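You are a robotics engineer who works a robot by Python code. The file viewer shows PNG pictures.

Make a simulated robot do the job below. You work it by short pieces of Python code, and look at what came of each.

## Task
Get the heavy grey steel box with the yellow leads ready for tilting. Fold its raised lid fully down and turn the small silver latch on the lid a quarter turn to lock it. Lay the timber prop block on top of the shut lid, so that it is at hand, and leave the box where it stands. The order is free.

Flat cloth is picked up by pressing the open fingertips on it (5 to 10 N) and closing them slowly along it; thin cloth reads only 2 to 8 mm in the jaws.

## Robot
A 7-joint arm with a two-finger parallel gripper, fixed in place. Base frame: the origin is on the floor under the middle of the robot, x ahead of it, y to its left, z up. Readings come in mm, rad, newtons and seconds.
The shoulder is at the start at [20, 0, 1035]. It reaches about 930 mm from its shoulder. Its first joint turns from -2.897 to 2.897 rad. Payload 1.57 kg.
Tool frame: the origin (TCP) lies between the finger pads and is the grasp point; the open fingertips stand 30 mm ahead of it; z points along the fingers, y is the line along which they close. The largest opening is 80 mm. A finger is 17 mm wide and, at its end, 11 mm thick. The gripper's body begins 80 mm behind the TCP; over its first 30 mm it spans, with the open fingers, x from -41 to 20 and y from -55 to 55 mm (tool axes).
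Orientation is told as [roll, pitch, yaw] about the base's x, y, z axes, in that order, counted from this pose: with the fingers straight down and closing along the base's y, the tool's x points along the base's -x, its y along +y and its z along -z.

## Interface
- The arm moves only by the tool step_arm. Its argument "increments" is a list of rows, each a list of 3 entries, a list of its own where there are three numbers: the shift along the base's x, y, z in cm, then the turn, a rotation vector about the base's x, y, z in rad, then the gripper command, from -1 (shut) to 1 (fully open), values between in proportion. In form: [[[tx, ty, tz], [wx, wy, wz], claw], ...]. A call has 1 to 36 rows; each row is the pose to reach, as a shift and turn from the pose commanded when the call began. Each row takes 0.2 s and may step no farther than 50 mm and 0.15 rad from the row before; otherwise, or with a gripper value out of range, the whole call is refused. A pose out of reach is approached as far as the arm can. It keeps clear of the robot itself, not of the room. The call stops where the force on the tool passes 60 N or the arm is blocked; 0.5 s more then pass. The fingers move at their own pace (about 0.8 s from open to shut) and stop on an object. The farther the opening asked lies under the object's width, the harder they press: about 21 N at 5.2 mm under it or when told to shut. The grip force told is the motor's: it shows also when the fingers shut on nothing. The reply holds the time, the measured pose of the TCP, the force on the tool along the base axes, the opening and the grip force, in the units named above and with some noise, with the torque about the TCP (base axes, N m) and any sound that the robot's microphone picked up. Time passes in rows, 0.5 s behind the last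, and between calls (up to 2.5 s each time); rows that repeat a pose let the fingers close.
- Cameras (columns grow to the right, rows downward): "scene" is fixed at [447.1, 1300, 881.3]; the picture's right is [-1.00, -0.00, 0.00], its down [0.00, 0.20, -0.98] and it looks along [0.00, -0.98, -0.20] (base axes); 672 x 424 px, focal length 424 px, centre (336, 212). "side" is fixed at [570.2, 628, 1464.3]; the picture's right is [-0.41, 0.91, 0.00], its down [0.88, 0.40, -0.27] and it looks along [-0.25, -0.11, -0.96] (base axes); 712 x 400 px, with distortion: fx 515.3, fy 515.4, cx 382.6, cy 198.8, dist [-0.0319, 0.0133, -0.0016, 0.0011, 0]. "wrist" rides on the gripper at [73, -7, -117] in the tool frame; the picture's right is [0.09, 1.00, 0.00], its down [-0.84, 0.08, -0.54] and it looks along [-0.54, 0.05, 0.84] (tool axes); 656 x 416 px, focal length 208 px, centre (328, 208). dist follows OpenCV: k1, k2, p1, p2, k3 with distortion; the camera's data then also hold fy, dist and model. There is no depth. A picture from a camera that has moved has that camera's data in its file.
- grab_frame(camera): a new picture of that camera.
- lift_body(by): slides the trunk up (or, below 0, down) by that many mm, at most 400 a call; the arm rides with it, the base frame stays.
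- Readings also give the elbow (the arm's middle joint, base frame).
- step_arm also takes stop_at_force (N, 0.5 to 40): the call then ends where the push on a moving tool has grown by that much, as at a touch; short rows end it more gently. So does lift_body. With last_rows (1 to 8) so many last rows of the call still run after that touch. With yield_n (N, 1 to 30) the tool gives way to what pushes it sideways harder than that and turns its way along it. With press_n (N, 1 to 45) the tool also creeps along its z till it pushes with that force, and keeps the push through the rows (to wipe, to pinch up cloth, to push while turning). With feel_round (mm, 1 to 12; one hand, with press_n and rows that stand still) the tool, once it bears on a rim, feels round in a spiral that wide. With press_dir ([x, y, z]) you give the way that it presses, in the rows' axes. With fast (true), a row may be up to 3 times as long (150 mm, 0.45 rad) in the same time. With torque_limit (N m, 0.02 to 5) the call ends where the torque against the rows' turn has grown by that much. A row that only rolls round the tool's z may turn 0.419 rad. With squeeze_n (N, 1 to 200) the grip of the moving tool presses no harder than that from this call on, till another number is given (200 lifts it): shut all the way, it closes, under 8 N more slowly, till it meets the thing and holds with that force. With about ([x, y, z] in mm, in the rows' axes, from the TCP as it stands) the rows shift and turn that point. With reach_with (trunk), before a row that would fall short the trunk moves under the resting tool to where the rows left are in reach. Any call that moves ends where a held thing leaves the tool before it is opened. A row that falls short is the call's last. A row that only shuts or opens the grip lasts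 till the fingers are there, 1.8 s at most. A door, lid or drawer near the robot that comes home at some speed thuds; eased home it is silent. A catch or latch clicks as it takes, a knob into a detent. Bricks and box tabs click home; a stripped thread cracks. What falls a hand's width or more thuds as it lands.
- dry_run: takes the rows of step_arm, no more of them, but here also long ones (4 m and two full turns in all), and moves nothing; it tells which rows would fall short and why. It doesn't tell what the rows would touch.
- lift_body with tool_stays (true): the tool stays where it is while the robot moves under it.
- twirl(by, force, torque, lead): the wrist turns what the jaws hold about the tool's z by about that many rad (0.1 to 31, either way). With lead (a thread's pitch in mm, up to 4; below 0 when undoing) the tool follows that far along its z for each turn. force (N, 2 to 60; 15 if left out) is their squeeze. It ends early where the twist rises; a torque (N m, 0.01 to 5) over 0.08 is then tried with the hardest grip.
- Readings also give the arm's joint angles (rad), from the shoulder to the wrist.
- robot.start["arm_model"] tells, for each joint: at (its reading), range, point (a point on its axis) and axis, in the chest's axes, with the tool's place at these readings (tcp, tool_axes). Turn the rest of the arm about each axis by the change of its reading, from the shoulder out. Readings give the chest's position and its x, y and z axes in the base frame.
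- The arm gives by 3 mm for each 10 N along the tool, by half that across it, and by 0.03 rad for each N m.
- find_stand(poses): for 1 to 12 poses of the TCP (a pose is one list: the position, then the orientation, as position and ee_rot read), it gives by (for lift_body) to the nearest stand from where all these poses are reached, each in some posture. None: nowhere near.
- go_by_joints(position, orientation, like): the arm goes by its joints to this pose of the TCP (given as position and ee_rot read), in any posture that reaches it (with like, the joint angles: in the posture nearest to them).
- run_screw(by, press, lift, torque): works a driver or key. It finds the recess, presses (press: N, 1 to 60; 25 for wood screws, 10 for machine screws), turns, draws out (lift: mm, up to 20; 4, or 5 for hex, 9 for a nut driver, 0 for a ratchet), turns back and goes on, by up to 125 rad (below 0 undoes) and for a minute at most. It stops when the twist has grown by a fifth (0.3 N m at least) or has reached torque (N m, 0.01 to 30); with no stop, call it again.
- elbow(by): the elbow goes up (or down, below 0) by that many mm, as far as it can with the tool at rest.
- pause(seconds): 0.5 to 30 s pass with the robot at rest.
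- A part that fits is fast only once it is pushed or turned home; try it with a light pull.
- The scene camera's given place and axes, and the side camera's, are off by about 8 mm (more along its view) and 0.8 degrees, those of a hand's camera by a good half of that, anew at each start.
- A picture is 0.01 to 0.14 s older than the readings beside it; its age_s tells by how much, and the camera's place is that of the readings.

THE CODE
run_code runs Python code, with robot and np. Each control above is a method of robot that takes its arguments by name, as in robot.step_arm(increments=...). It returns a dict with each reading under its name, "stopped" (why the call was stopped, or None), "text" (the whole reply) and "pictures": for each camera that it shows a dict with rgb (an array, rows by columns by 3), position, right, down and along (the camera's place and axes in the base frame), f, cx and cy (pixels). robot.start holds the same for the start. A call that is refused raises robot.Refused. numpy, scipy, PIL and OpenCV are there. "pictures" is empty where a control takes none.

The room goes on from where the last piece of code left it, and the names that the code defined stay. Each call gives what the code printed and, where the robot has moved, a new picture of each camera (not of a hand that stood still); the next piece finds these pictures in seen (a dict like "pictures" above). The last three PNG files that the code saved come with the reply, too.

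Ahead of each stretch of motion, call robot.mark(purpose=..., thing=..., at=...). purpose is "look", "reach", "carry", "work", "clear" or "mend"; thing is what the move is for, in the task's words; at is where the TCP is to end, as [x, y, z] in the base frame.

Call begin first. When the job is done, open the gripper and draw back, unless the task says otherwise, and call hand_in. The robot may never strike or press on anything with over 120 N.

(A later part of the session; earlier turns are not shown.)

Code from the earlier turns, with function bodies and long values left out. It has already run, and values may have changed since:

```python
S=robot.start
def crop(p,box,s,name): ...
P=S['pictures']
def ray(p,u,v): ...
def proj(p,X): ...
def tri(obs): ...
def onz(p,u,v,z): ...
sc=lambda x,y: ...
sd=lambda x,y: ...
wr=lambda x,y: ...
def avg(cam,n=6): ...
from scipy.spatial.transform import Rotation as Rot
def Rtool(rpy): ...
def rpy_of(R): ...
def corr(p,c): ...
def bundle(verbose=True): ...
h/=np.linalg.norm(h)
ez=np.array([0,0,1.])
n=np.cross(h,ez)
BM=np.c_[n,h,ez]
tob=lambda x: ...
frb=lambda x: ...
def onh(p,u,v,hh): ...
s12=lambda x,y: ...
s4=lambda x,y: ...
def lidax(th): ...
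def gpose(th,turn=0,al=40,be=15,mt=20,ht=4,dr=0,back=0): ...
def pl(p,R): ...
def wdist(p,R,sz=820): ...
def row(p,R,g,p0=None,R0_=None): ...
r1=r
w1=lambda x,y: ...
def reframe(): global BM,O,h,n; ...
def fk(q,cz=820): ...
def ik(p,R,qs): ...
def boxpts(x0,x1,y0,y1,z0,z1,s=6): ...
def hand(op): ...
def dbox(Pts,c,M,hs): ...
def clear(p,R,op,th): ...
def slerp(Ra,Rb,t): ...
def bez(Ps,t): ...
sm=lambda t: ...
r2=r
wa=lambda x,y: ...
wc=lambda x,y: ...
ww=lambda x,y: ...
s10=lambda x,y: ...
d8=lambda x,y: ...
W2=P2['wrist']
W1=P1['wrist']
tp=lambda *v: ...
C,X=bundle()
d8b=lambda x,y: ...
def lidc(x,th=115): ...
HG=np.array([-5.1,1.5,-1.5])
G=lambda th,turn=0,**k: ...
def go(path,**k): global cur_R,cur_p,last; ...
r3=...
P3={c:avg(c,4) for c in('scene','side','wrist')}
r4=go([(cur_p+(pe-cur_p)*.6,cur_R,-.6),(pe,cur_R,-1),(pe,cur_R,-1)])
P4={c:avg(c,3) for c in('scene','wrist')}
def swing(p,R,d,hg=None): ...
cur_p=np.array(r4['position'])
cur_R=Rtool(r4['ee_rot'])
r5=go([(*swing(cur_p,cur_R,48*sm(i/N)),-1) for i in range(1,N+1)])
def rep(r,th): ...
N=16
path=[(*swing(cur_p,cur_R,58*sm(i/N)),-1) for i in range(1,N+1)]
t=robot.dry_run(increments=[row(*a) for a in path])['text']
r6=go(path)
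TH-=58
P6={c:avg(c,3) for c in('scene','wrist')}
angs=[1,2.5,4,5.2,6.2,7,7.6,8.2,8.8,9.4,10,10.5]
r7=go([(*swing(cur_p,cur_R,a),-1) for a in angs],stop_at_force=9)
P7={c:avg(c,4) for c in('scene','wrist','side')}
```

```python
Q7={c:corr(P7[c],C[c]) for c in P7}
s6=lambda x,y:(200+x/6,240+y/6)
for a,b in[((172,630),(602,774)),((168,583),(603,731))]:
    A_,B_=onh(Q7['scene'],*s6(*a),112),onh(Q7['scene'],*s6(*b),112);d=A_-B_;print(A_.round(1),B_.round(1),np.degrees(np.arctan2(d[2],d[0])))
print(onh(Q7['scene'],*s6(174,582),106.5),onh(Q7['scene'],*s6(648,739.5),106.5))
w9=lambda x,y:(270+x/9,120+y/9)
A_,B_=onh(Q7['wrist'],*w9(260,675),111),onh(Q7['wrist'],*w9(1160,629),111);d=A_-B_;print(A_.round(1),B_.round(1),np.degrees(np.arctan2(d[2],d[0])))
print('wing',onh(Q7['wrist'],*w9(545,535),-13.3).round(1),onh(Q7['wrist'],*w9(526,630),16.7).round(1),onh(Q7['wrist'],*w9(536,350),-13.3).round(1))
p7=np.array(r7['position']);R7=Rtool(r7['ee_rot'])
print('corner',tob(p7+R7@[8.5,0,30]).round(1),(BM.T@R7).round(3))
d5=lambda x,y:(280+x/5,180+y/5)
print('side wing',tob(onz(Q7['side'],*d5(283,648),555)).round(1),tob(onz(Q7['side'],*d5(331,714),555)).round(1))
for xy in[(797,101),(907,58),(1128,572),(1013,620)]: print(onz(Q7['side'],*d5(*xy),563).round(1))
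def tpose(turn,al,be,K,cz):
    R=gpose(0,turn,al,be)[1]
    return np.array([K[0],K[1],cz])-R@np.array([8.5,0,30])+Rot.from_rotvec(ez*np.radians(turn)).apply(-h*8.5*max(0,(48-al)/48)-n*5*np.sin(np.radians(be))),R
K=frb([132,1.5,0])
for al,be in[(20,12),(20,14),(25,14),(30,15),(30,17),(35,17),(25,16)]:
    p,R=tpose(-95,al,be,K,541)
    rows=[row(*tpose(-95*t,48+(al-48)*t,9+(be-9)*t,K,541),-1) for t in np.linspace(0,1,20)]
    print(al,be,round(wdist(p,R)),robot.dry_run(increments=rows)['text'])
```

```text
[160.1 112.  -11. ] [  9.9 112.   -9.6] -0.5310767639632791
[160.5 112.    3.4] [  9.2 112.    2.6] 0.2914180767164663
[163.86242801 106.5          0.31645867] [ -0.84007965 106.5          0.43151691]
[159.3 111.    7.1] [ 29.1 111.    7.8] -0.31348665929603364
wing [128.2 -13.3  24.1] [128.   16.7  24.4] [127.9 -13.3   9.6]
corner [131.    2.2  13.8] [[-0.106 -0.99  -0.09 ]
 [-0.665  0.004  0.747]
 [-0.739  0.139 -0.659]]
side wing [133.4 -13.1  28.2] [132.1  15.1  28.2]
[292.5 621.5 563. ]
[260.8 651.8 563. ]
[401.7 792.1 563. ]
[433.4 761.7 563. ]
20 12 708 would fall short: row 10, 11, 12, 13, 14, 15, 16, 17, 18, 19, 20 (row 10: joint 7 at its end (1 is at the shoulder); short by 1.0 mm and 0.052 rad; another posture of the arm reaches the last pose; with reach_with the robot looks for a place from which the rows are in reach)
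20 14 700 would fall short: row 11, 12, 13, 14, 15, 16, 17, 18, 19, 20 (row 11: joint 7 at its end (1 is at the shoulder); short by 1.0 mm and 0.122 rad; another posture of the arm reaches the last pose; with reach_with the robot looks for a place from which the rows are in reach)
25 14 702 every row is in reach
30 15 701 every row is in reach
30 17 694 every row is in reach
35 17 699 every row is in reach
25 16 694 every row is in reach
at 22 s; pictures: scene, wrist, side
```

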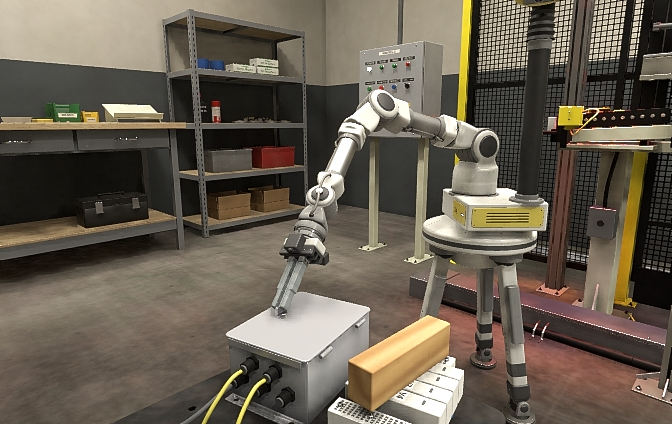

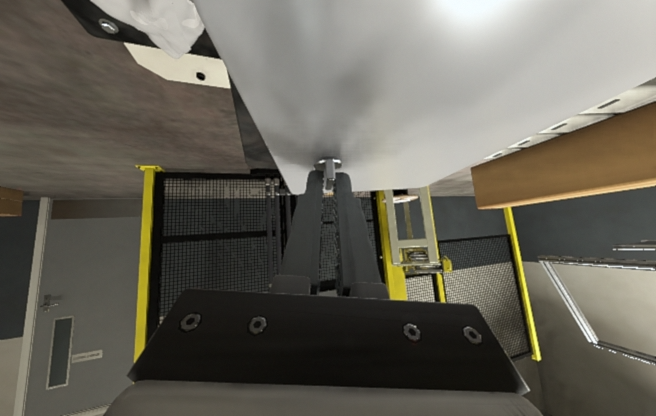

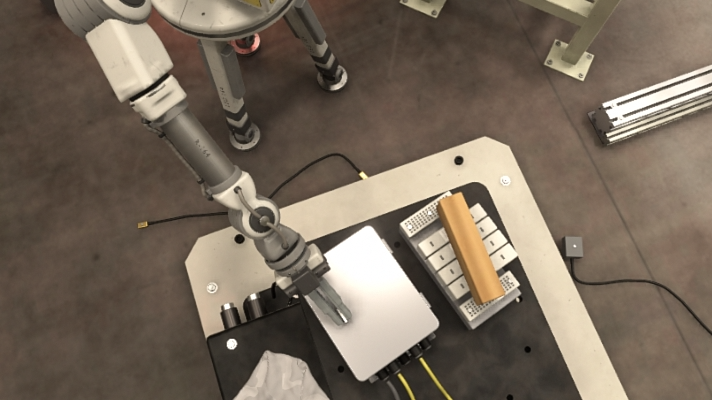

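```python
g=robot.grab_frame(camera='wrist');print(g['text'])
for rr,pp in[(S,P['wrist']),(r1,W1),(r2,W2),(r3,P3['wrist']),(r4,P4['wrist']),(r6,P6['wrist']),(r7,P7['wrist'])]:
    Rr=Rtool(rr['ee_rot']);pr=np.array(rr['position'])
    f_=fk(np.array(rr['joint angles']),819.3)
    print(((pp['position']-pr)@Rr).round(1),(pp['along']@Rr).round(3),proj(corr(pp,C['wrist']),pr+Rr@[8.5,0,30]).round(1),(f_[0]-pr).round(1))
q7=np.array(r7['joint angles'])
def trace(ps):
    q=q7.copy()
    for i,(p,R) in enumerate(ps):
        q,e=ik(p,R,q)
        if i%2==0 or i==len(ps)-1: print(q.round(2),round(e,1),fk(q)[2][3].round(),round(wdist(p,R)))
    print(robot.dry_run(increments=[row(p,R,-1) for p,R in ps])['text'])
print('blend');trace([tpose(-93*t,48-23*t,8+9*t,K,541) for t in np.linspace(0,1,20)])
print('pivot then turn');trace([tpose(0,48-23*t,8+9*t,K,541) for t in np.linspace(0,1,8)]+[tpose(-93*t,25,17,K,541) for t in np.linspace(0,1,14)])
```

```text
taken
[  74.7   -6.7 -117. ] [-0.543  0.051  0.838] [[327.3 172.3]] [-2.000e-01  7.000e-01 -2.155e+02]
[  73.7   -8.2 -117. ] [-0.543  0.049  0.838] [[329.7 171.2]] [ 0.  -0.7 -1.4]
[  73.9   -7.8 -118.1] [-0.543  0.05   0.838] [[329.  170.9]] [ 0.1 -1.4 -0.9]
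[  73.7   -8.  -115.7] [-0.542  0.049  0.839] [[329.5 172.2]] [ 0.4  1.  -0.4]
[  72.4   -6.2 -116.8] [-0.539  0.05   0.841] [[327.  170.5]] [ 0.5 -0.4 -0.3]
[  72.8   -5.8 -117.9] [-0.541  0.05   0.84 ] [[326.5 169.8]] [0.1 0.3 0.8]
[  74.6   -4.9 -118.1] [-0.54   0.052  0.84 ] [[324.6 172.1]] [-1.3  0.   0. ]
blend
[-0.38  1.21  0.55  1.27 -2.48 -0.04  1.93] 0.0 [336. 144. 920.] 603
[-0.5   1.15  0.4   1.3  -2.34  0.03  2.06] 0.0 [313. 175. 939.] 598
[-0.69  1.1   0.15  1.29 -2.14  0.02  2.21] 0.1 [277. 217. 953.] 599
[-0.96  1.11 -0.26  1.26 -2.02 -0.11  2.54] 0.1 [220. 272. 949.] 604
[-1.17  1.2  -0.6   1.21 -2.04 -0.26  2.98] 0.1 [173. 311. 923.] 614
[-1.37  1.39 -1.05  1.24 -1.57 -0.51  3.  ] 19.4 [119. 344. 868.] 625
[-1.35  1.31 -0.91  1.32 -1.57 -0.38  3.  ] 49.9 [123. 338. 894.] 639
[-1.29  1.21 -0.72  1.38 -1.57 -0.21  3.  ] 76.2 [139. 326. 922.] 653
[-0.84  1.26  0.21  0.83 -0.86  0.79  1.81] 0.2 [251. 268. 897.] 667
[-0.86  1.32  0.22  0.7  -0.81  0.91  1.89] 0.0 [248. 275. 876.] 681
[-0.87  1.36  0.22  0.62 -0.78  0.97  1.93] 0.0 [247. 278. 863.] 687
every row is in reach
pivot then turn
[-0.38  1.21  0.55  1.27 -2.48 -0.04  1.93] 0.0 [336. 144. 920.] 603
[-0.53  1.17  0.29  1.16 -2.48 -0.29  2.15] 0.0 [312. 183. 931.] 623
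[-0.62  1.2   0.13  1.   -2.54 -0.52  2.35] 0.0 [301. 205. 920.] 646
[-0.66  1.28  0.04  0.78 -2.59 -0.76  2.5 ] 0.0 [300. 218. 891.] 672
[-0.67  1.34  0.01  0.63 -2.62 -0.91  2.57] 0.0 [302. 222. 867.] 686
[-0.72  1.24 -0.05  0.86 -2.58 -0.69  2.76] 0.0 [285. 231. 906.] 664
[-0.83  1.19 -0.18  0.98 -2.51 -0.55  3.  ] 0.0 [259. 251. 924.] 649
[-1.23  1.4  -1.06  1.05 -1.61 -0.81  3.  ] 4.2 [168. 327. 864.] 642
[-1.28  1.31 -0.93  1.25 -1.57 -0.59  3.  ] 43.3 [147. 330. 894.] 645
[-1.22  1.18 -0.65  1.38 -1.57 -0.25  3.  ] 79.0 [156. 315. 933.] 656
[-0.81  1.3   0.29  0.76 -0.87  0.87  1.88] 0.2 [257. 265. 885.] 675
[-0.85  1.36  0.28  0.62 -0.84  0.98  1.94] 0.0 [250. 276. 862.] 687
would fall short: row 16, 17, 18, 19, 20, 21, 22 (row 16: joint 7 at its end (1 is at the shoulder); short by 2.0 mm and 0.14 rad; another posture of the arm reaches the last pose; with reach_with the robot looks for a place from which the rows are in reach)
at 22 s; pictures: scene, wrist, side
```

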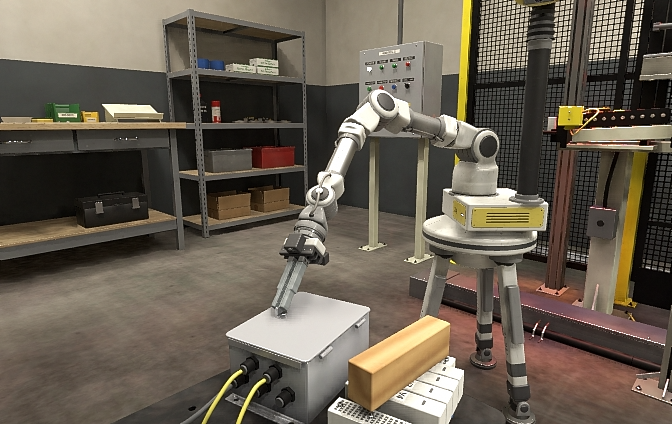

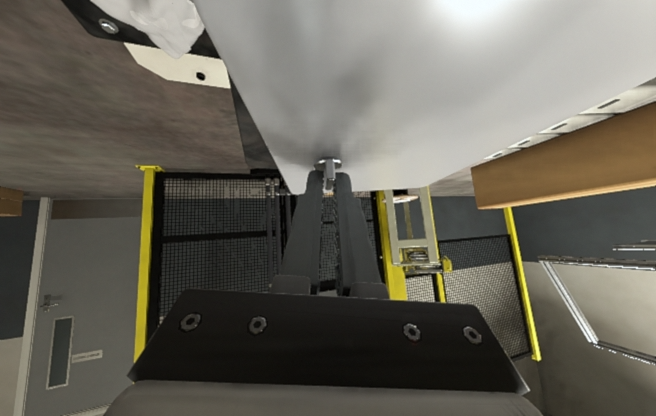

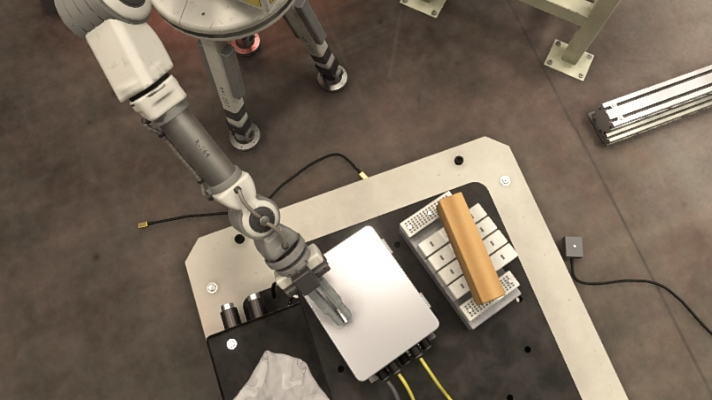

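```python
K=frb([131.9,1.4,0])
c7=p7+R7@[8.5,0,30]
def tp2(turn,s,dal=23,dbe=9):
    R=Rot.from_rotvec(h*np.radians(dbe*s)).as_matrix()@Rot.from_rotvec(R7[:,1]*np.radians(dal*s)).as_matrix()@R7
    c=c7+s*(-n*.8+ez*.3)
    T=Rot.from_rotvec(ez*np.radians(turn)).as_matrix()
    return K+T@(c-R@[8.5,0,30]-K),T@R
print((BM.T@tp2(0,1)[1]).round(2))
trace([tp2(-40*t,0) for t in np.linspace(0,1,12)]+[tp2(-40-55*t,t) for t in np.linspace(0,1,16)])
```

```text
[[-0.13 -0.96 -0.26]
 [-0.9   0.    0.43]
 [-0.41  0.29 -0.86]]
[-0.37  1.21  0.57  1.27 -2.49 -0.03  1.92] 0.0 [337. 143. 918.] 603
[-0.4   1.2   0.56  1.32 -2.43  0.11  1.98] 0.0 [331. 151. 925.] 594
[-0.44  1.18  0.54  1.35 -2.35  0.23  2.03] 0.0 [323. 163. 930.] 589
[-0.5   1.17  0.52  1.35 -2.25  0.34  2.06] 0.0 [314. 178. 933.] 588
[-0.55  1.17  0.5   1.34 -2.14  0.45  2.08] 0.0 [304. 193. 933.] 590
[-0.6   1.18  0.5   1.31 -2.02  0.56  2.08] 0.0 [296. 207. 928.] 597
[-0.62  1.19  0.5   1.28 -1.97  0.62  2.08] 0.0 [292. 213. 925.] 601
[-0.63  1.22  0.54  1.2  -1.8   0.69  2.  ] 0.0 [290. 220. 916.] 615
[-0.64  1.25  0.58  1.11 -1.67  0.78  1.95] 0.0 [289. 226. 905.] 630
[-0.66  1.29  0.62  1.02 -1.57  0.86  1.93] 0.0 [287. 232. 894.] 644
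[-0.68  1.32  0.65  0.92 -1.49  0.93  1.93] 0.0 [284. 239. 881.] 657
[-0.7   1.36  0.68  0.81 -1.43  1.    1.94] 0.0 [281. 246. 869.] 669
[-0.72  1.4   0.71  0.71 -1.38  1.06  1.96] 0.0 [276. 253. 856.] 679
[-0.74  1.43  0.73  0.6  -1.33  1.12  2.  ] 0.0 [271. 260. 844.] 688
[-0.75  1.45  0.74  0.55 -1.31  1.14  2.02] 0.0 [268. 263. 838.] 691
every row is in reach
at 22 s; pictures: scene, wrist, side
```

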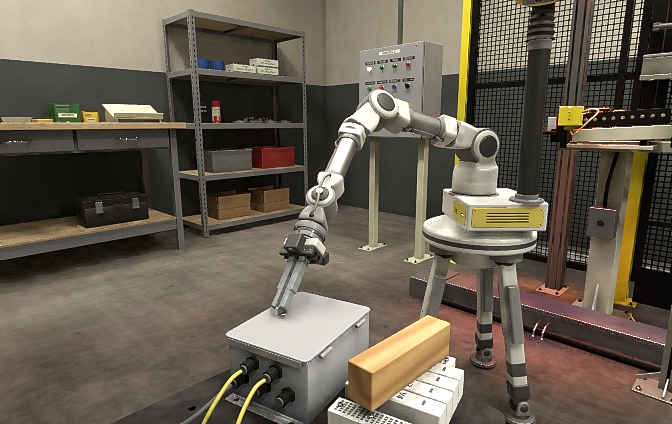

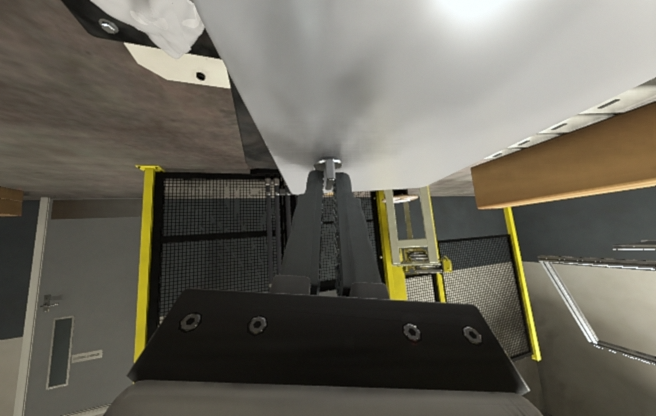

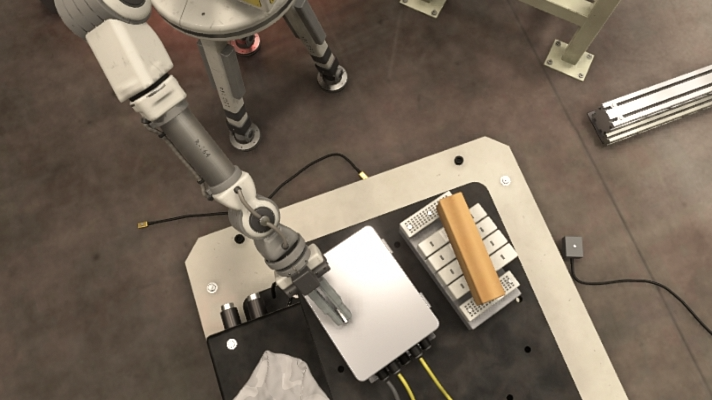

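```python
robot.mark(purpose='work',thing='silver latch on the lid',at=[float(v) for v in tp2(-92,1)[0]])
cur_p,cur_R=p7,R7
N=11
r8=go([(*tp2(-40*sm(i/N),0),-1) for i in range(1,N+1)],torque_limit=.45)
def rep2(r):
    p=np.array(r['position']);R=Rtool(r['ee_rot']);F=np.array(r['ft_force']);M=np.array(r['moment'])+np.cross((p-K-ez*20)/1000,F)
    y=BM.T@R[:,1]
    print('hand turn',np.degrees(np.arctan2(-y[1],-y[0])).round(1),'corner',tob(p+R@[8.5,0,30]).round(1),'F',(F@BM).round(1),'M at latch',(M@BM).round(2))
rep2(r7);rep2(r8)
def look():
    Pn={c:avg(c,3) for c in('scene','wrist','side')}
    crop(Pn['wrist'],(270,120,400,220),8,'a.png');crop(Pn['scene'],(240,275,330,345),10,'b.png');crop(Pn['side'],(300,280,390,350),10,'c.png');return Pn
P8=look()
```

```text
time: 24.1
position: [537.3, 539.2, 567.2]
ee_rot: [0.216, -0.827, 0.179]
ft_force: [2.5, -0.3, 3.6]
moment: [-0.26, -0.17, 0.02]
opening: 7.4
grasp_force: 21.3
joint angles: [-0.599, 1.194, 0.525, 1.292, -1.984, 0.616, 2.075]
elbow: [296.1, 209.2, 927.8]
joints allow a turn about the tool's z of: [1.745, -6.283]
trunk travel left (down, up): [0.0, 480.0]
chest position: [0.7, 0.2, 819.4]
chest axes: [[1.0, 0.0, 0.0001], [0.0, 1.0, 0.0001], [-0.0001, -0.0001, 1.0]]
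stopped None | aim [538.3 540.7 566.6] [ 0.208 -0.832  0.177]
hand turn -0.2 corner [131.    2.2  13.8] F [-1.9 -2.5  1.1] M at latch [ 0.04 -0.25 -0.09]
hand turn -39.8 corner [131.3   0.9  14.3] F [2.3 1.  3.6] M at latch [-0.21 -0.2   0.05]
at 24 s; pictures: scene, wrist, side, a.png, b.png, c.png
```

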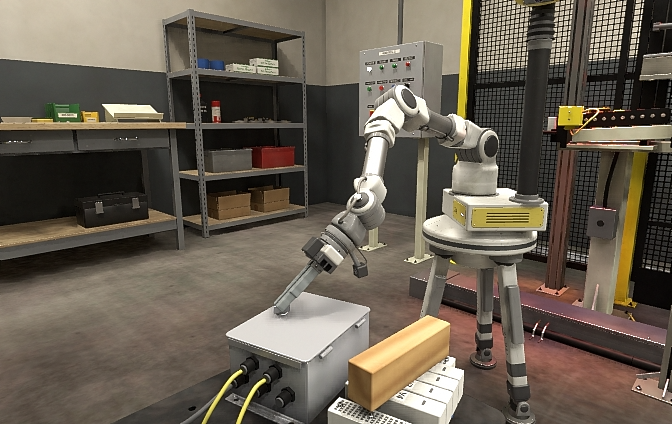

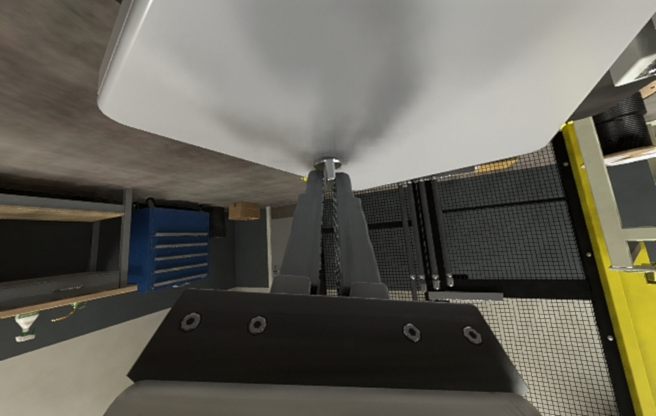

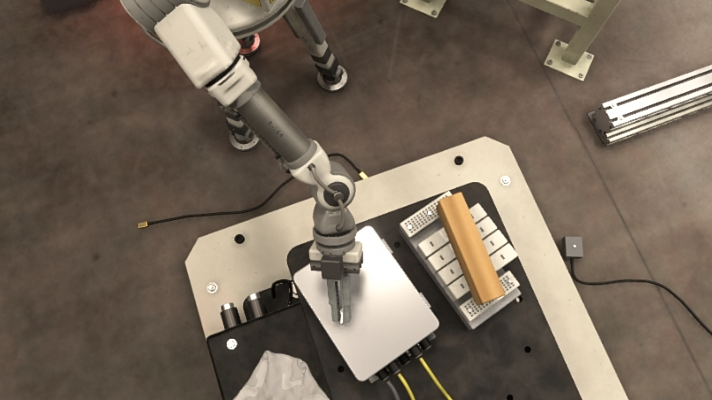

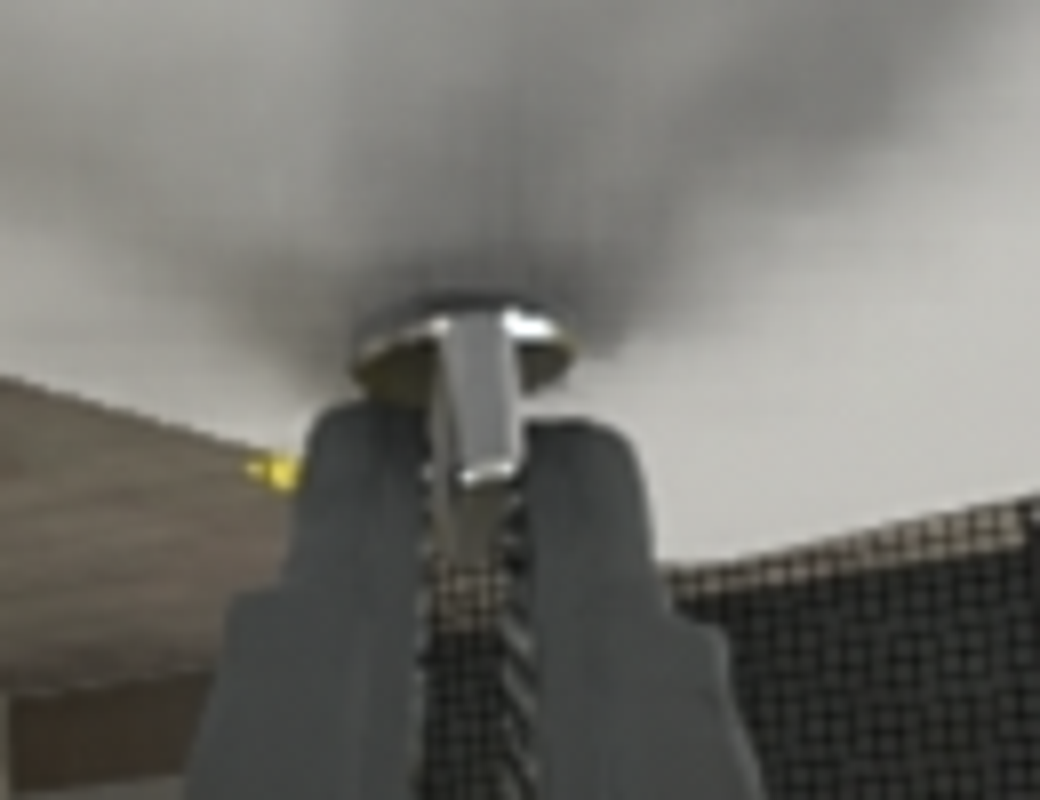

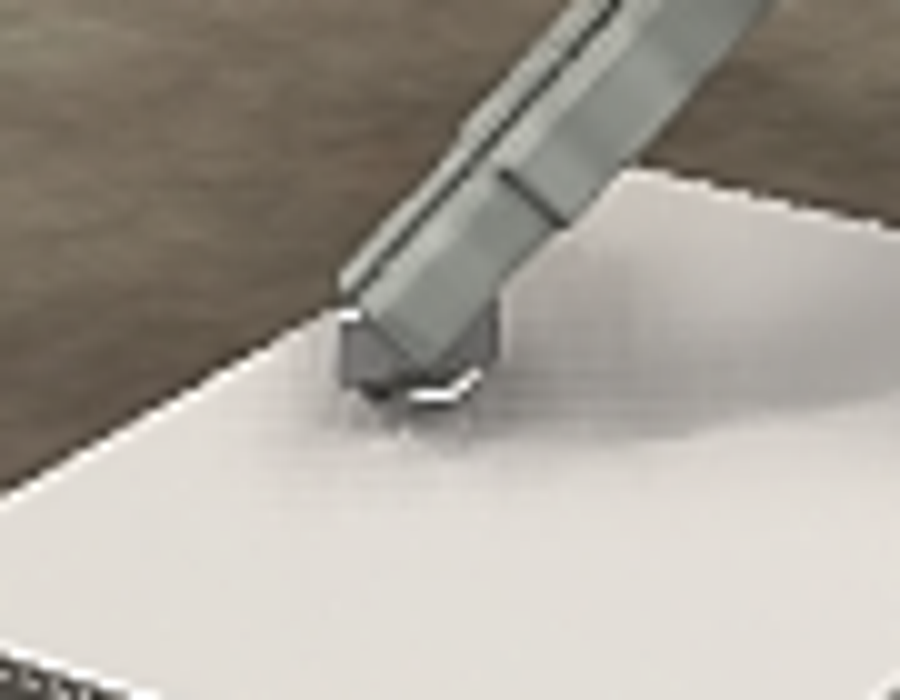

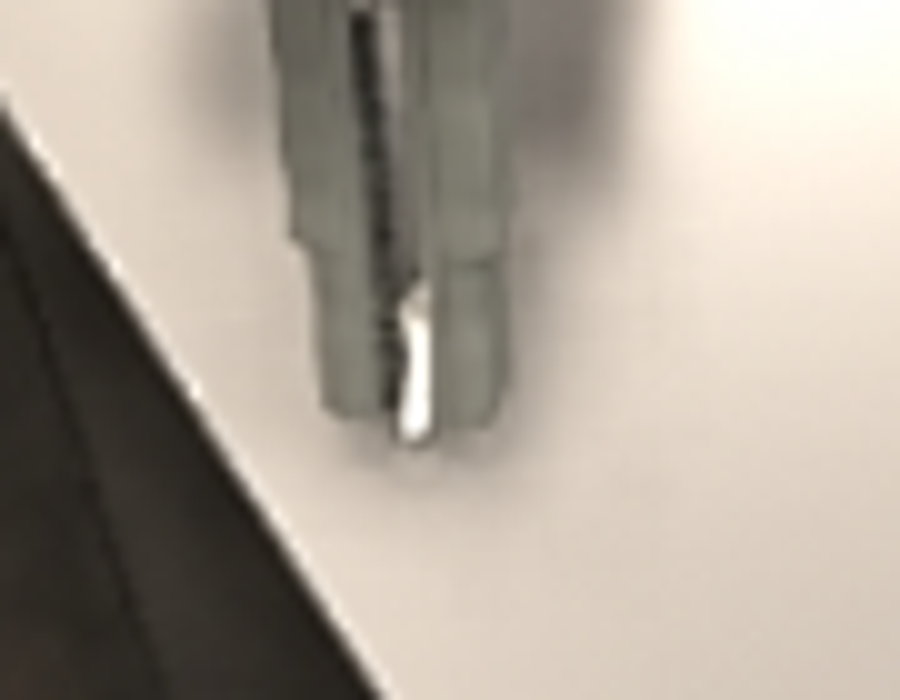

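```python
N=16
path=[(*tp2(-40-50*sm(i/N),sm(i/N),23,8.5),-1) for i in range(1,N+1)]
t=robot.dry_run(increments=[row(*a) for a in path])['text'];print(t);assert t.startswith('every')
r9=go(path,torque_limit=.7);rep2(r9);P9=look()
```

```text
every row is in reach
time: 27.5
position: [542.0, 544.1, 570.5]
ee_rot: [0.321, -0.42, -0.676]
ft_force: [-2.2, -3.8, 4.2]
moment: [-0.26, -0.01, 0.06]
opening: 8.8
grasp_force: 20.7
joint angles: [-0.71, 1.396, 0.71, 0.679, -1.295, 1.066, 1.995]
elbow: [277.9, 251.7, 857.4]
joints allow a turn about the tool's z of: [1.047, -4.887]
trunk travel left (down, up): [0.0, 480.0]
chest position: [0.6, 0.1, 819.4]
chest axes: [[1.0, 0.0, 0.0003], [0.0, 1.0, 0.0003], [-0.0003, -0.0003, 1.0]]
stopped None | aim [545.2 544.7 570.3] [ 0.316 -0.422 -0.674]
hand turn -90.2 corner [130.2   1.1  14.3] F [ 0.1 -4.4  4.2] M at latch [-0.15 -0.11  0.09]
at 28 s; pictures: scene, wrist, side, a.png, b.png, c.png
```

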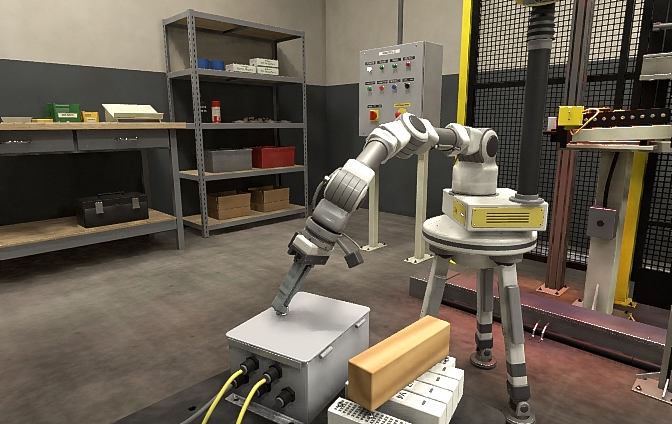

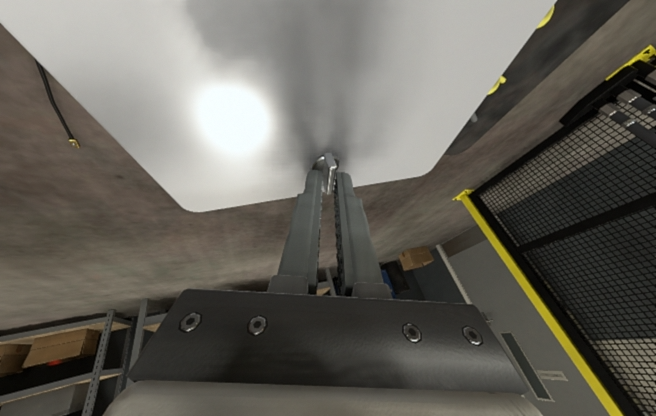

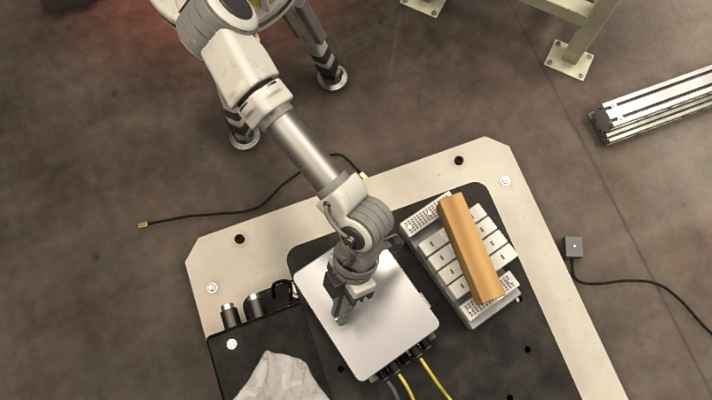

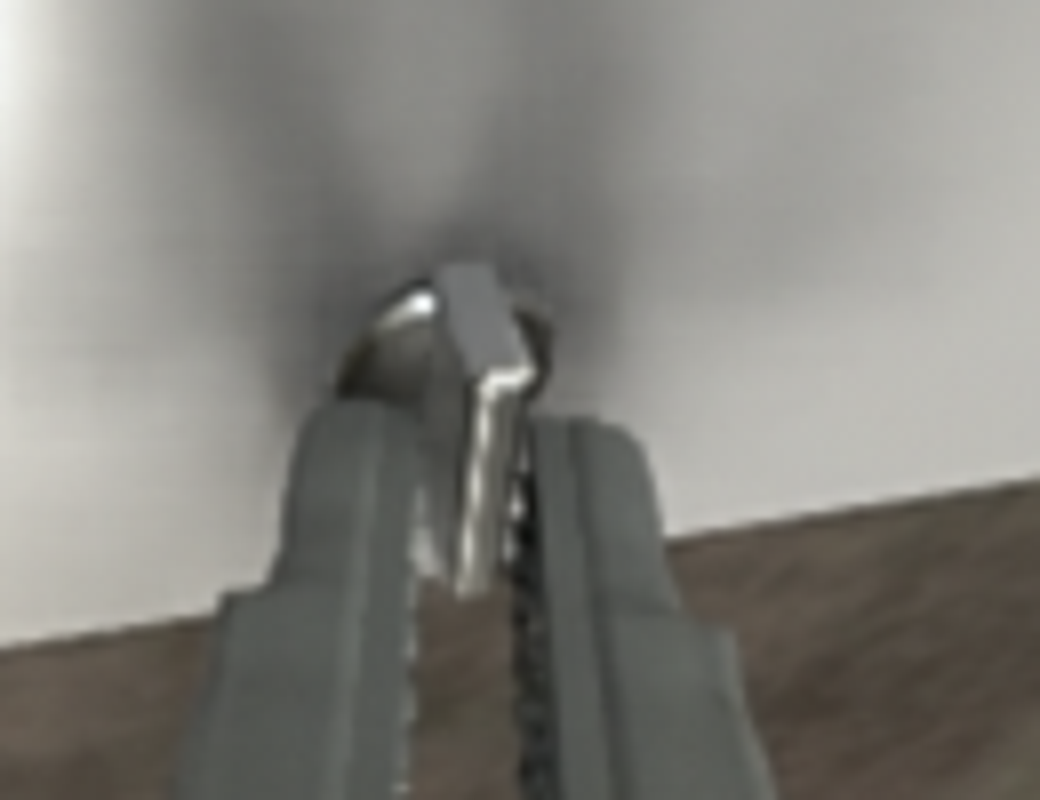

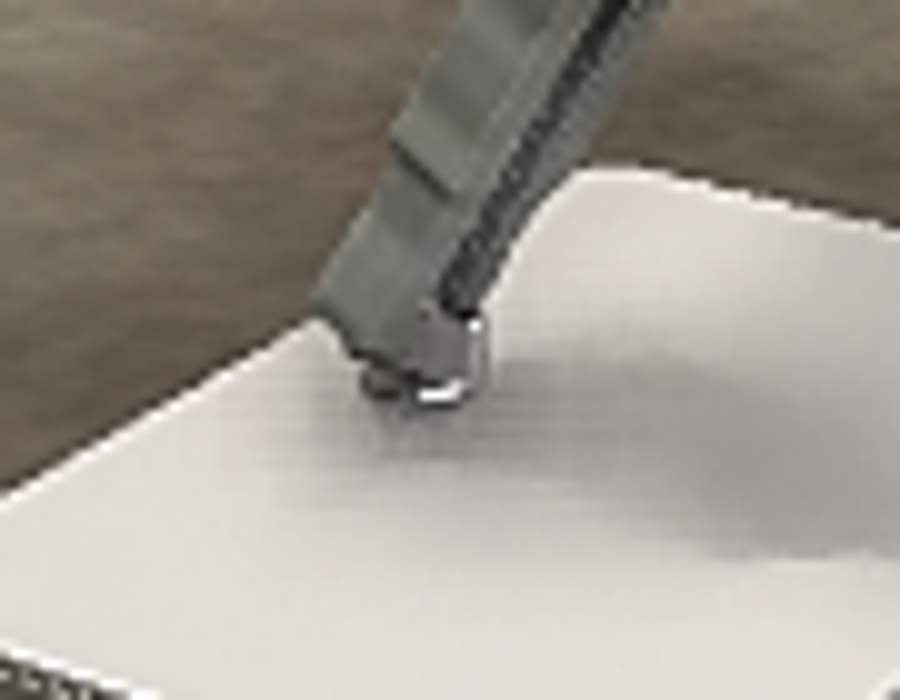

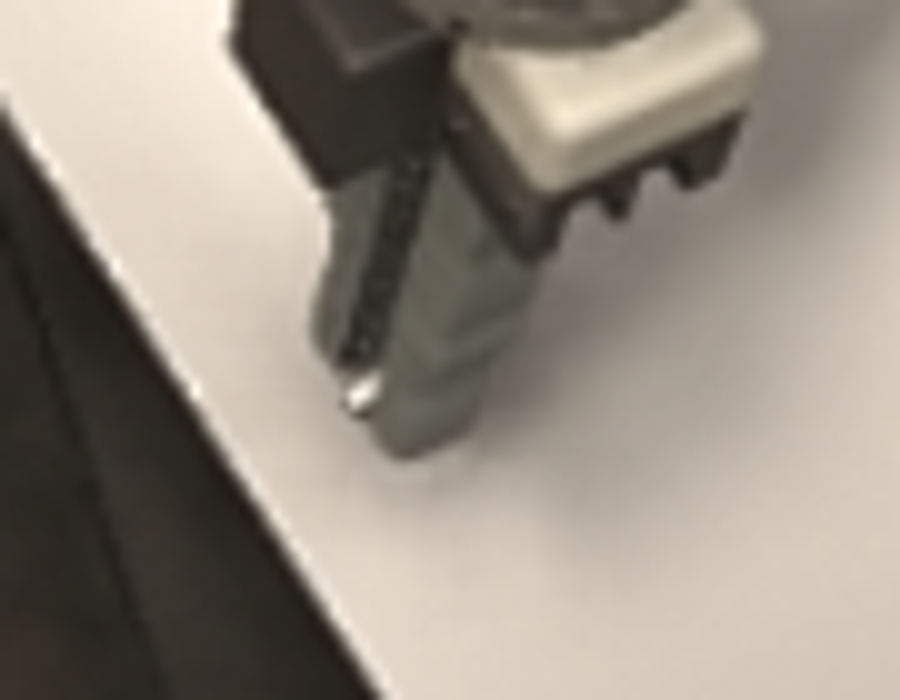

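```python
Q9=corr(P9['wrist'],C['wrist']);w8=lambda x,y:(270+x/8,120+y/8)
def ang(pic,a,b,z):
    A_,B_=tob(onz(pic,*a,z)),tob(onz(pic,*b,z));d=B_-A_;return A_.round(1),B_.round(1),np.degrees(np.arctan2(d[1],d[0])).round(1)
print('wing left edge',ang(Q9,w8(486,395),w8(466,592),552))
print('wing mid',ang(Q9,w8(505,378),w8(480,595),552))
print('lid front edge',ang(Q9,w8(0,650),w8(1040,476),534))
print(wdist(np.array(r9['position']),Rtool(r9['ee_rot'])),wdist(*tp2(-95,1,23,8.5)))
```

```text
wing left edge (array([117.6,   0.6,  25.2]), array([146.3,   1.2,  25.2]), np.float64(1.1))
wing mid (array([115.8,   2.1,  25.2]), array([147.2,   2.7,  25.2]), np.float64(1.1))
lid front edge (array([169.6, -45.6,   7.2]), array([168.5,  81.4,   7.2]), np.float64(90.5))
681.5652327928038 693.2049165948105
at 28 s; pictures: none, as the robot has not moved
```

```python
cur_p=np.array(r9['position']);cur_R=Rtool(r9['ee_rot'])
bc=np.array([347.1,706.3,563.5]);ya=np.radians(45.)
bl=np.array([np.cos(ya),np.sin(ya),0]);bw=np.cross(bl,ez);BW=43;BL=198
Rb=Rtool([0,-np.radians(30),ya]);pb=bc-ez*19-Rb[:,2]*9
print(pb,pb+Rb[:,2]*30,wdist(pb,Rb))
up=cur_p-cur_R[:,2]*12+ez*22
pathA=[(cur_p,cur_R,-.56),(cur_p+(up-cur_p)*.15,cur_R,-.56),(cur_p+(up-cur_p)*.5,cur_R,-.5),(up,cur_R,-.4)]
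N=20;pathB=[]
for i in range(1,N+1):
    t=sm(i/N);pathB.append((bez([up,up+ez*55-h*10-n*40,pb-Rb[:,2]*150,pb-Rb[:,2]*70,pb],t),slerp(cur_R,Rb,sm(i/N*1.2)),-.4+1.4*sm(i/N*1.8)))
for p,R,g in pathB[::2]: print(p.round(),round(wdist(p,R)),clear(p,R,40*(g+1),0))
t=robot.dry_run(increments=[row(*a) for a in pathA+pathB])['text'];print(t)
mc=min(min(clear(p,R,40*(g+1),0).values(),default=99) for p,R,g in pathB)
ms=max(Rot.from_matrix(a[1]@b[1].T).magnitude() for a,b in zip(pathB,pathB[1:]));print(mc,ms)
assert t.startswith('every') and mc>14 and ms<.149
robot.mark(purpose='clear',thing='silver latch on the lid',at=[float(v) for v in up])
r10=go(pathA)
robot.mark(purpose='reach',thing='timber prop block',at=[float(v) for v in pb])
r11=go(pathB);P11=look()
```

```text
[343.91801948 703.11801948 552.29422863] [354.5246212  713.7246212  526.31346652] 672.657499708879
[535. 544. 604.] 675 {'fing/lid': 36, 'fing/box': 41}
[523. 549. 616.] 665 {}
[493. 561. 632.] 648 {}
[444. 585. 646.] 631 {}
[391. 615. 649.] 622 {}
[350. 645. 639.] 625 {}
[332. 669. 617.] 635 {'fing/blk': 24}
[331. 686. 590.] 650 {'fing/blk': 15}
[338. 697. 567.] 663 {'fing/blk': 18, 'fing/valv': 30}
[343. 702. 554.] 672 {'fing/blk': 18, 'fing/valv': 17}
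every row is in reach
15 0.12075290549334547
time: 29.9
position: [537.3, 545.4, 602.2]
ee_rot: [0.335, -0.411, -0.687]
ft_force: [0.0, -1.0, -0.1]
moment: [0.02, 0.01, 0.01]
opening: 23.7
grasp_force: 0.0
joint angles: [-0.698, 1.328, 0.71, 0.74, -1.276, 1.082, 2.018]
elbow: [276.5, 247.6, 882.8]
joints allow a turn about the tool's z of: [1.047, -4.887]
trunk travel left (down, up): [0.0, 480.0]
chest position: [0.8, 0.3, 819.3]
chest axes: [[1.0, 0.0, 0.0], [0.0, 1.0, 0.0], [0.0, 0.0, 1.0]]
stopped None | aim [536.  544.1 602.9] [ 0.321 -0.42  -0.676]
time: 34.3
position: [346.2, 703.0, 552.2]
ee_rot: [0.019, -0.518, 0.772]
ft_force: [-0.2, -0.6, 0.0]
moment: [-0.02, 0.02, 0.01]
opening: 78.4
grasp_force: 0.0
joint angles: [-0.909, 1.431, 0.853, 0.77, -1.361, 0.846, 0.962]
elbow: [220.0, 300.6, 850.3]
joints allow a turn about the tool's z of: [2.094, -3.84]
trunk travel left (down, up): [0.0, 480.0]
chest position: [0.8, 0.3, 819.1]
chest axes: [[1.0, 0.0, 0.0], [0.0, 1.0, 0.0], [0.0, 0.0, 1.0]]
stopped None | aim [343.9 703.1 552.3] [ 0.    -0.524  0.785]
at 34 s; pictures: scene, wrist, side, a.png, b.png, c.png
```

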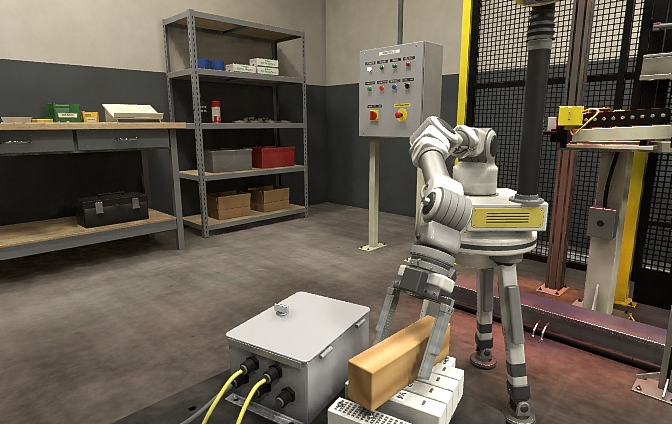

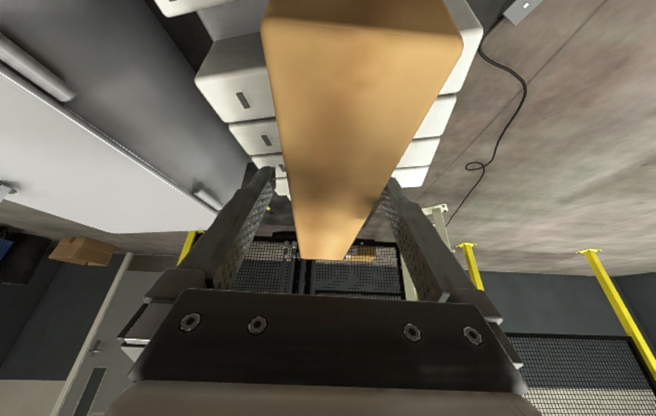

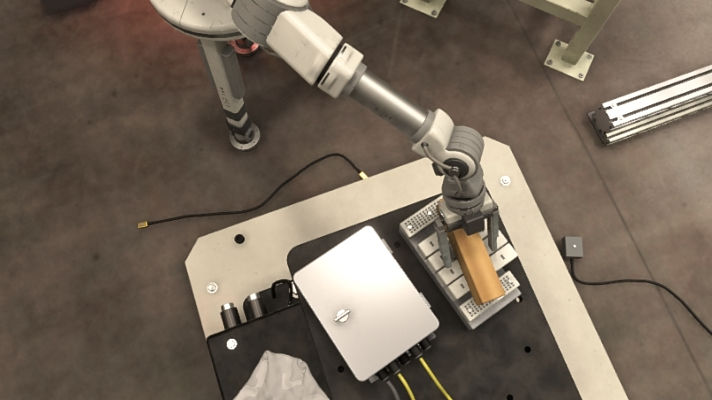

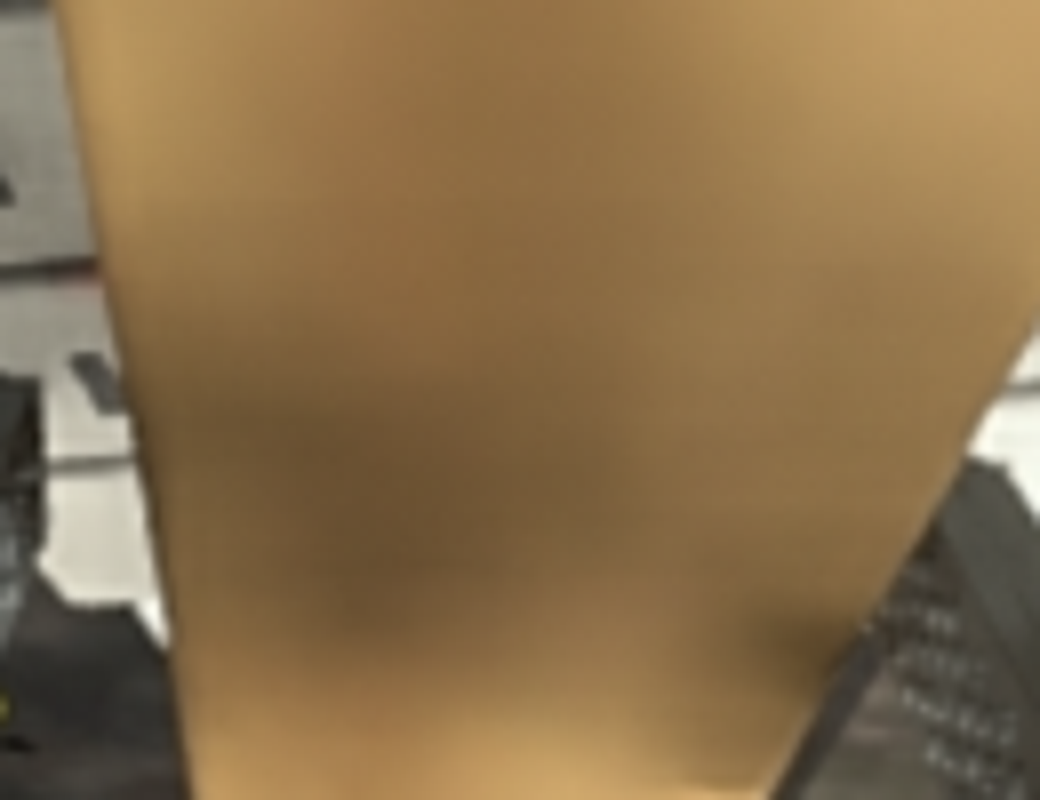

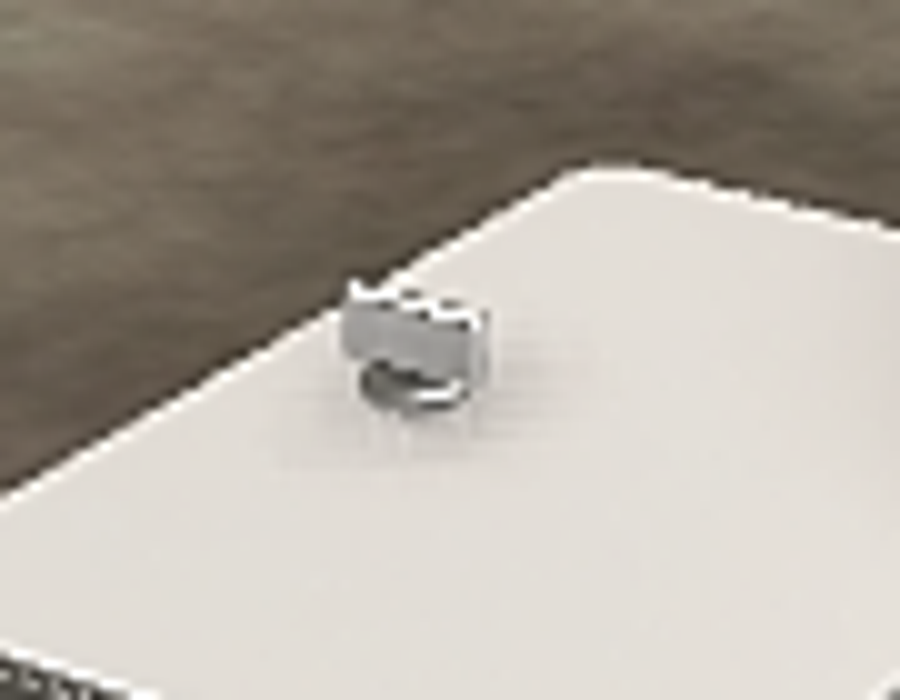

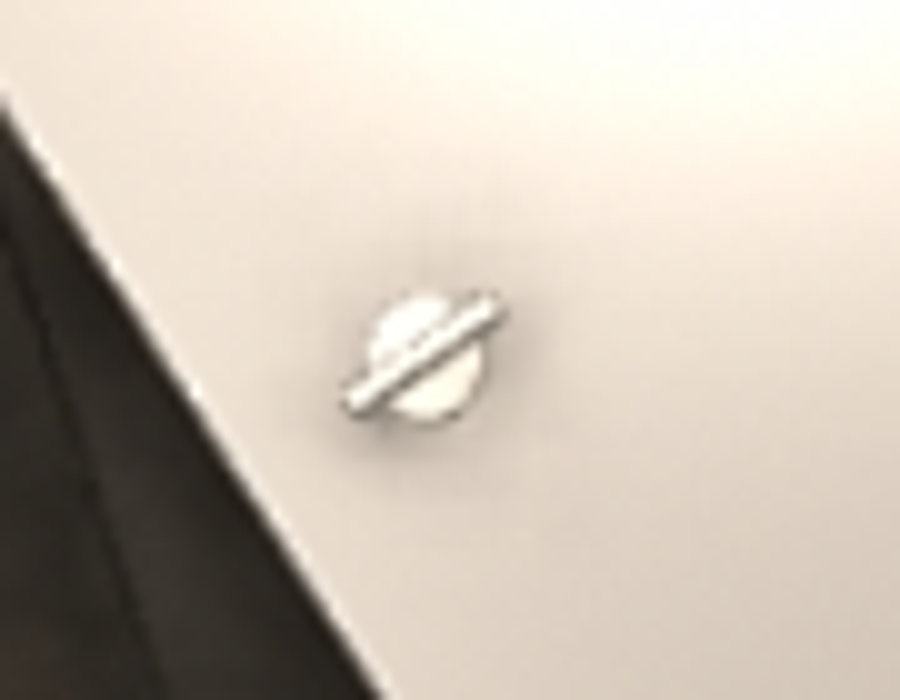

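```python
Q11={c:corr(P11[c],C[c]) for c in P11}
d10=lambda x,y:(300+x/10,280+y/10)
print('wing',ang(Q11['side'],d10(497,305),d10(350,405),553),'edge',ang(Q11['side'],d10(0,95),d10(385,700),534))
cs=np.array([onz(Q11['wrist'],*uv,563.5) for uv in[(260,17),(465,37),(345,261),(301,258)]]);print(cs.round(1),cs.mean(0).round(1))
cur_p=np.array(r11['position']);cur_R=Rtool(r11['ee_rot'])
off=(cs.mean(0)-pb)@bw;print(off);assert abs(off)<5
pb2=pb+bw*off*.7
r12=go([((cur_p+pb2)/2,slerp(cur_R,Rb,.5),.5),(pb2,Rb,0),(pb2,Rb,-1)])
```

```text
wing (array([115.5,   1. ,  26.2]), array([146. ,   0.6,  26.2]), np.float64(-0.6)) edge (array([169. , -82.5,   7.2]), array([169.8,  44.5,   7.2]), np.float64(89.6))
[[290.7 621.4 563.5]
 [260.1 651.6 563.5]
 [407.2 805.7 563.5]
 [439.7 768.5 563.5]] [349.4 711.8 563.5]
-2.234405888730675
time: 35.5
position: [342.1, 705.1, 552.6]
ee_rot: [-0.003, -0.524, 0.788]
ft_force: [-0.5, -0.8, 0.6]
moment: [0.12, -0.05, 0.0]
opening: 45.0
grasp_force: 20.3
joint angles: [-0.925, 1.431, 0.845, 0.761, -1.365, 0.855, 0.958]
elbow: [215.2, 304.3, 849.1]
joints allow a turn about the tool's z of: [2.094, -3.84]
trunk travel left (down, up): [0.0, 480.0]
chest position: [0.8, 0.3, 819.1]
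chest axes: [[1.0, 0.0, 0.0], [0.0, 1.0, 0.0], [0.0, 0.0, 1.0]]
stopped None | aim [342.8 704.2 552.3] [ 0.    -0.524  0.785]
at 36 s; pictures: scene, wrist, side
```

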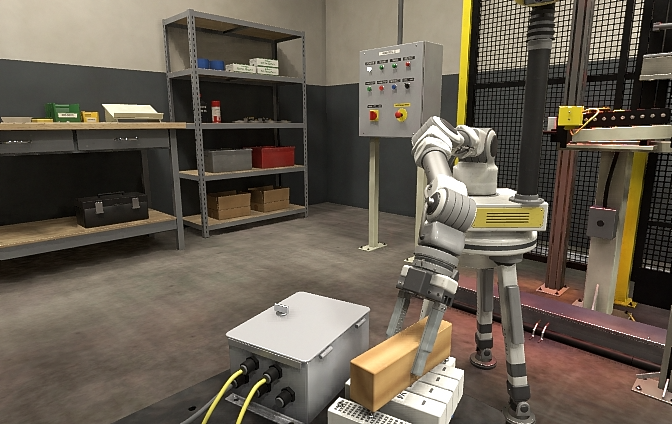

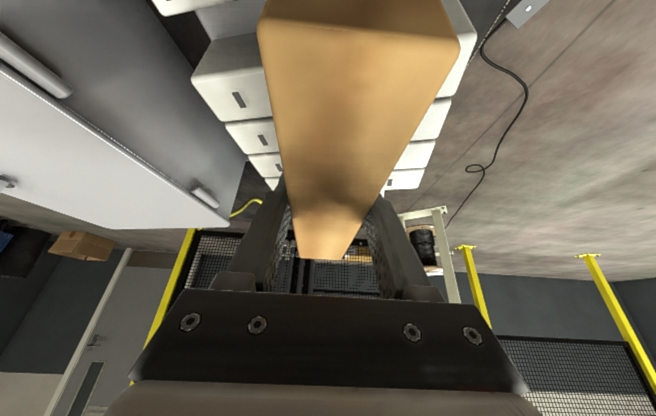

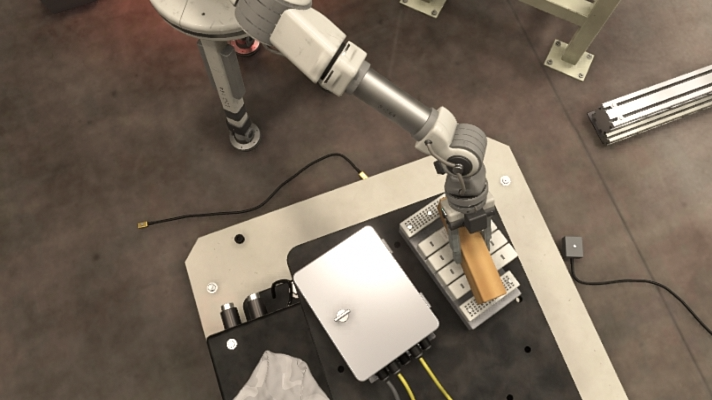

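```python
T=Rot.from_rotvec(ez*(np.arctan2(h[1],h[0])-ya)).as_matrix()
tc=frb([64,0,0]);tc[2]=563.5+31.5
Rp=T@Rb;pp=tc+T@(pb-bc);ph=pp+ez*12
N=20;path=[]
for i in range(1,N+1):
    t=sm(i/N);path.append((bez([cur_p,cur_p+ez*75,cur_p+ez*85+(pp-cur_p)*[.3,.3,0],pp+ez*55,ph],t),slerp(cur_R,Rp,sm((i/N-.15)/.7)),-1))
bp=(boxpts(-23,23,-102,102,-61,0)@np.c_[bw,bl,ez].T+bc-pb)@Rb
cl=[round(dbox(p+bp@R.T,frb([80,0,-52]),BM,np.array([91,113,60]))) for p,R,g in path];print(cl)
t=robot.dry_run(increments=[row(*a) for a in path])['text'];assert t.startswith('every') and min(cl)>9
robot.mark(purpose='carry',thing='timber prop block',at=[float(v) for v in pp])
r13=go(path)
P13={c:avg(c,3) for c in('scene',)};crop(P13['scene'],(200,220,400,400),6,'b.png')
```

```text
[70, 69, 68, 66, 63, 58, 53, 48, 43, 43, 44, 44, 41, 37, 32, 26, 21, 16, 12, 11]
time: 39.9
position: [491.1, 579.3, 595.8]
ee_rot: [-0.007, -0.526, 1.035]
ft_force: [-0.9, -0.4, -1.9]
moment: [-0.02, 0.01, 0.03]
opening: 45.0
grasp_force: 21.1
joint angles: [-0.429, 1.318, 0.998, 1.082, -1.288, 0.73, 0.447]
elbow: [327.6, 173.9, 891.3]
joints allow a turn about the tool's z of: [3.665, -3.316]
trunk travel left (down, up): [0.0, 480.0]
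chest position: [0.9, 0.4, 819.0]
chest axes: [[1.0, 0.0, -0.0001], [0.0, 1.0, -0.0002], [0.0001, 0.0002, 1.0]]
stopped None | aim [491.2 578.2 595.8] [ 0.    -0.524  1.034]
at 40 s; pictures: scene, wrist, side, b.png
```

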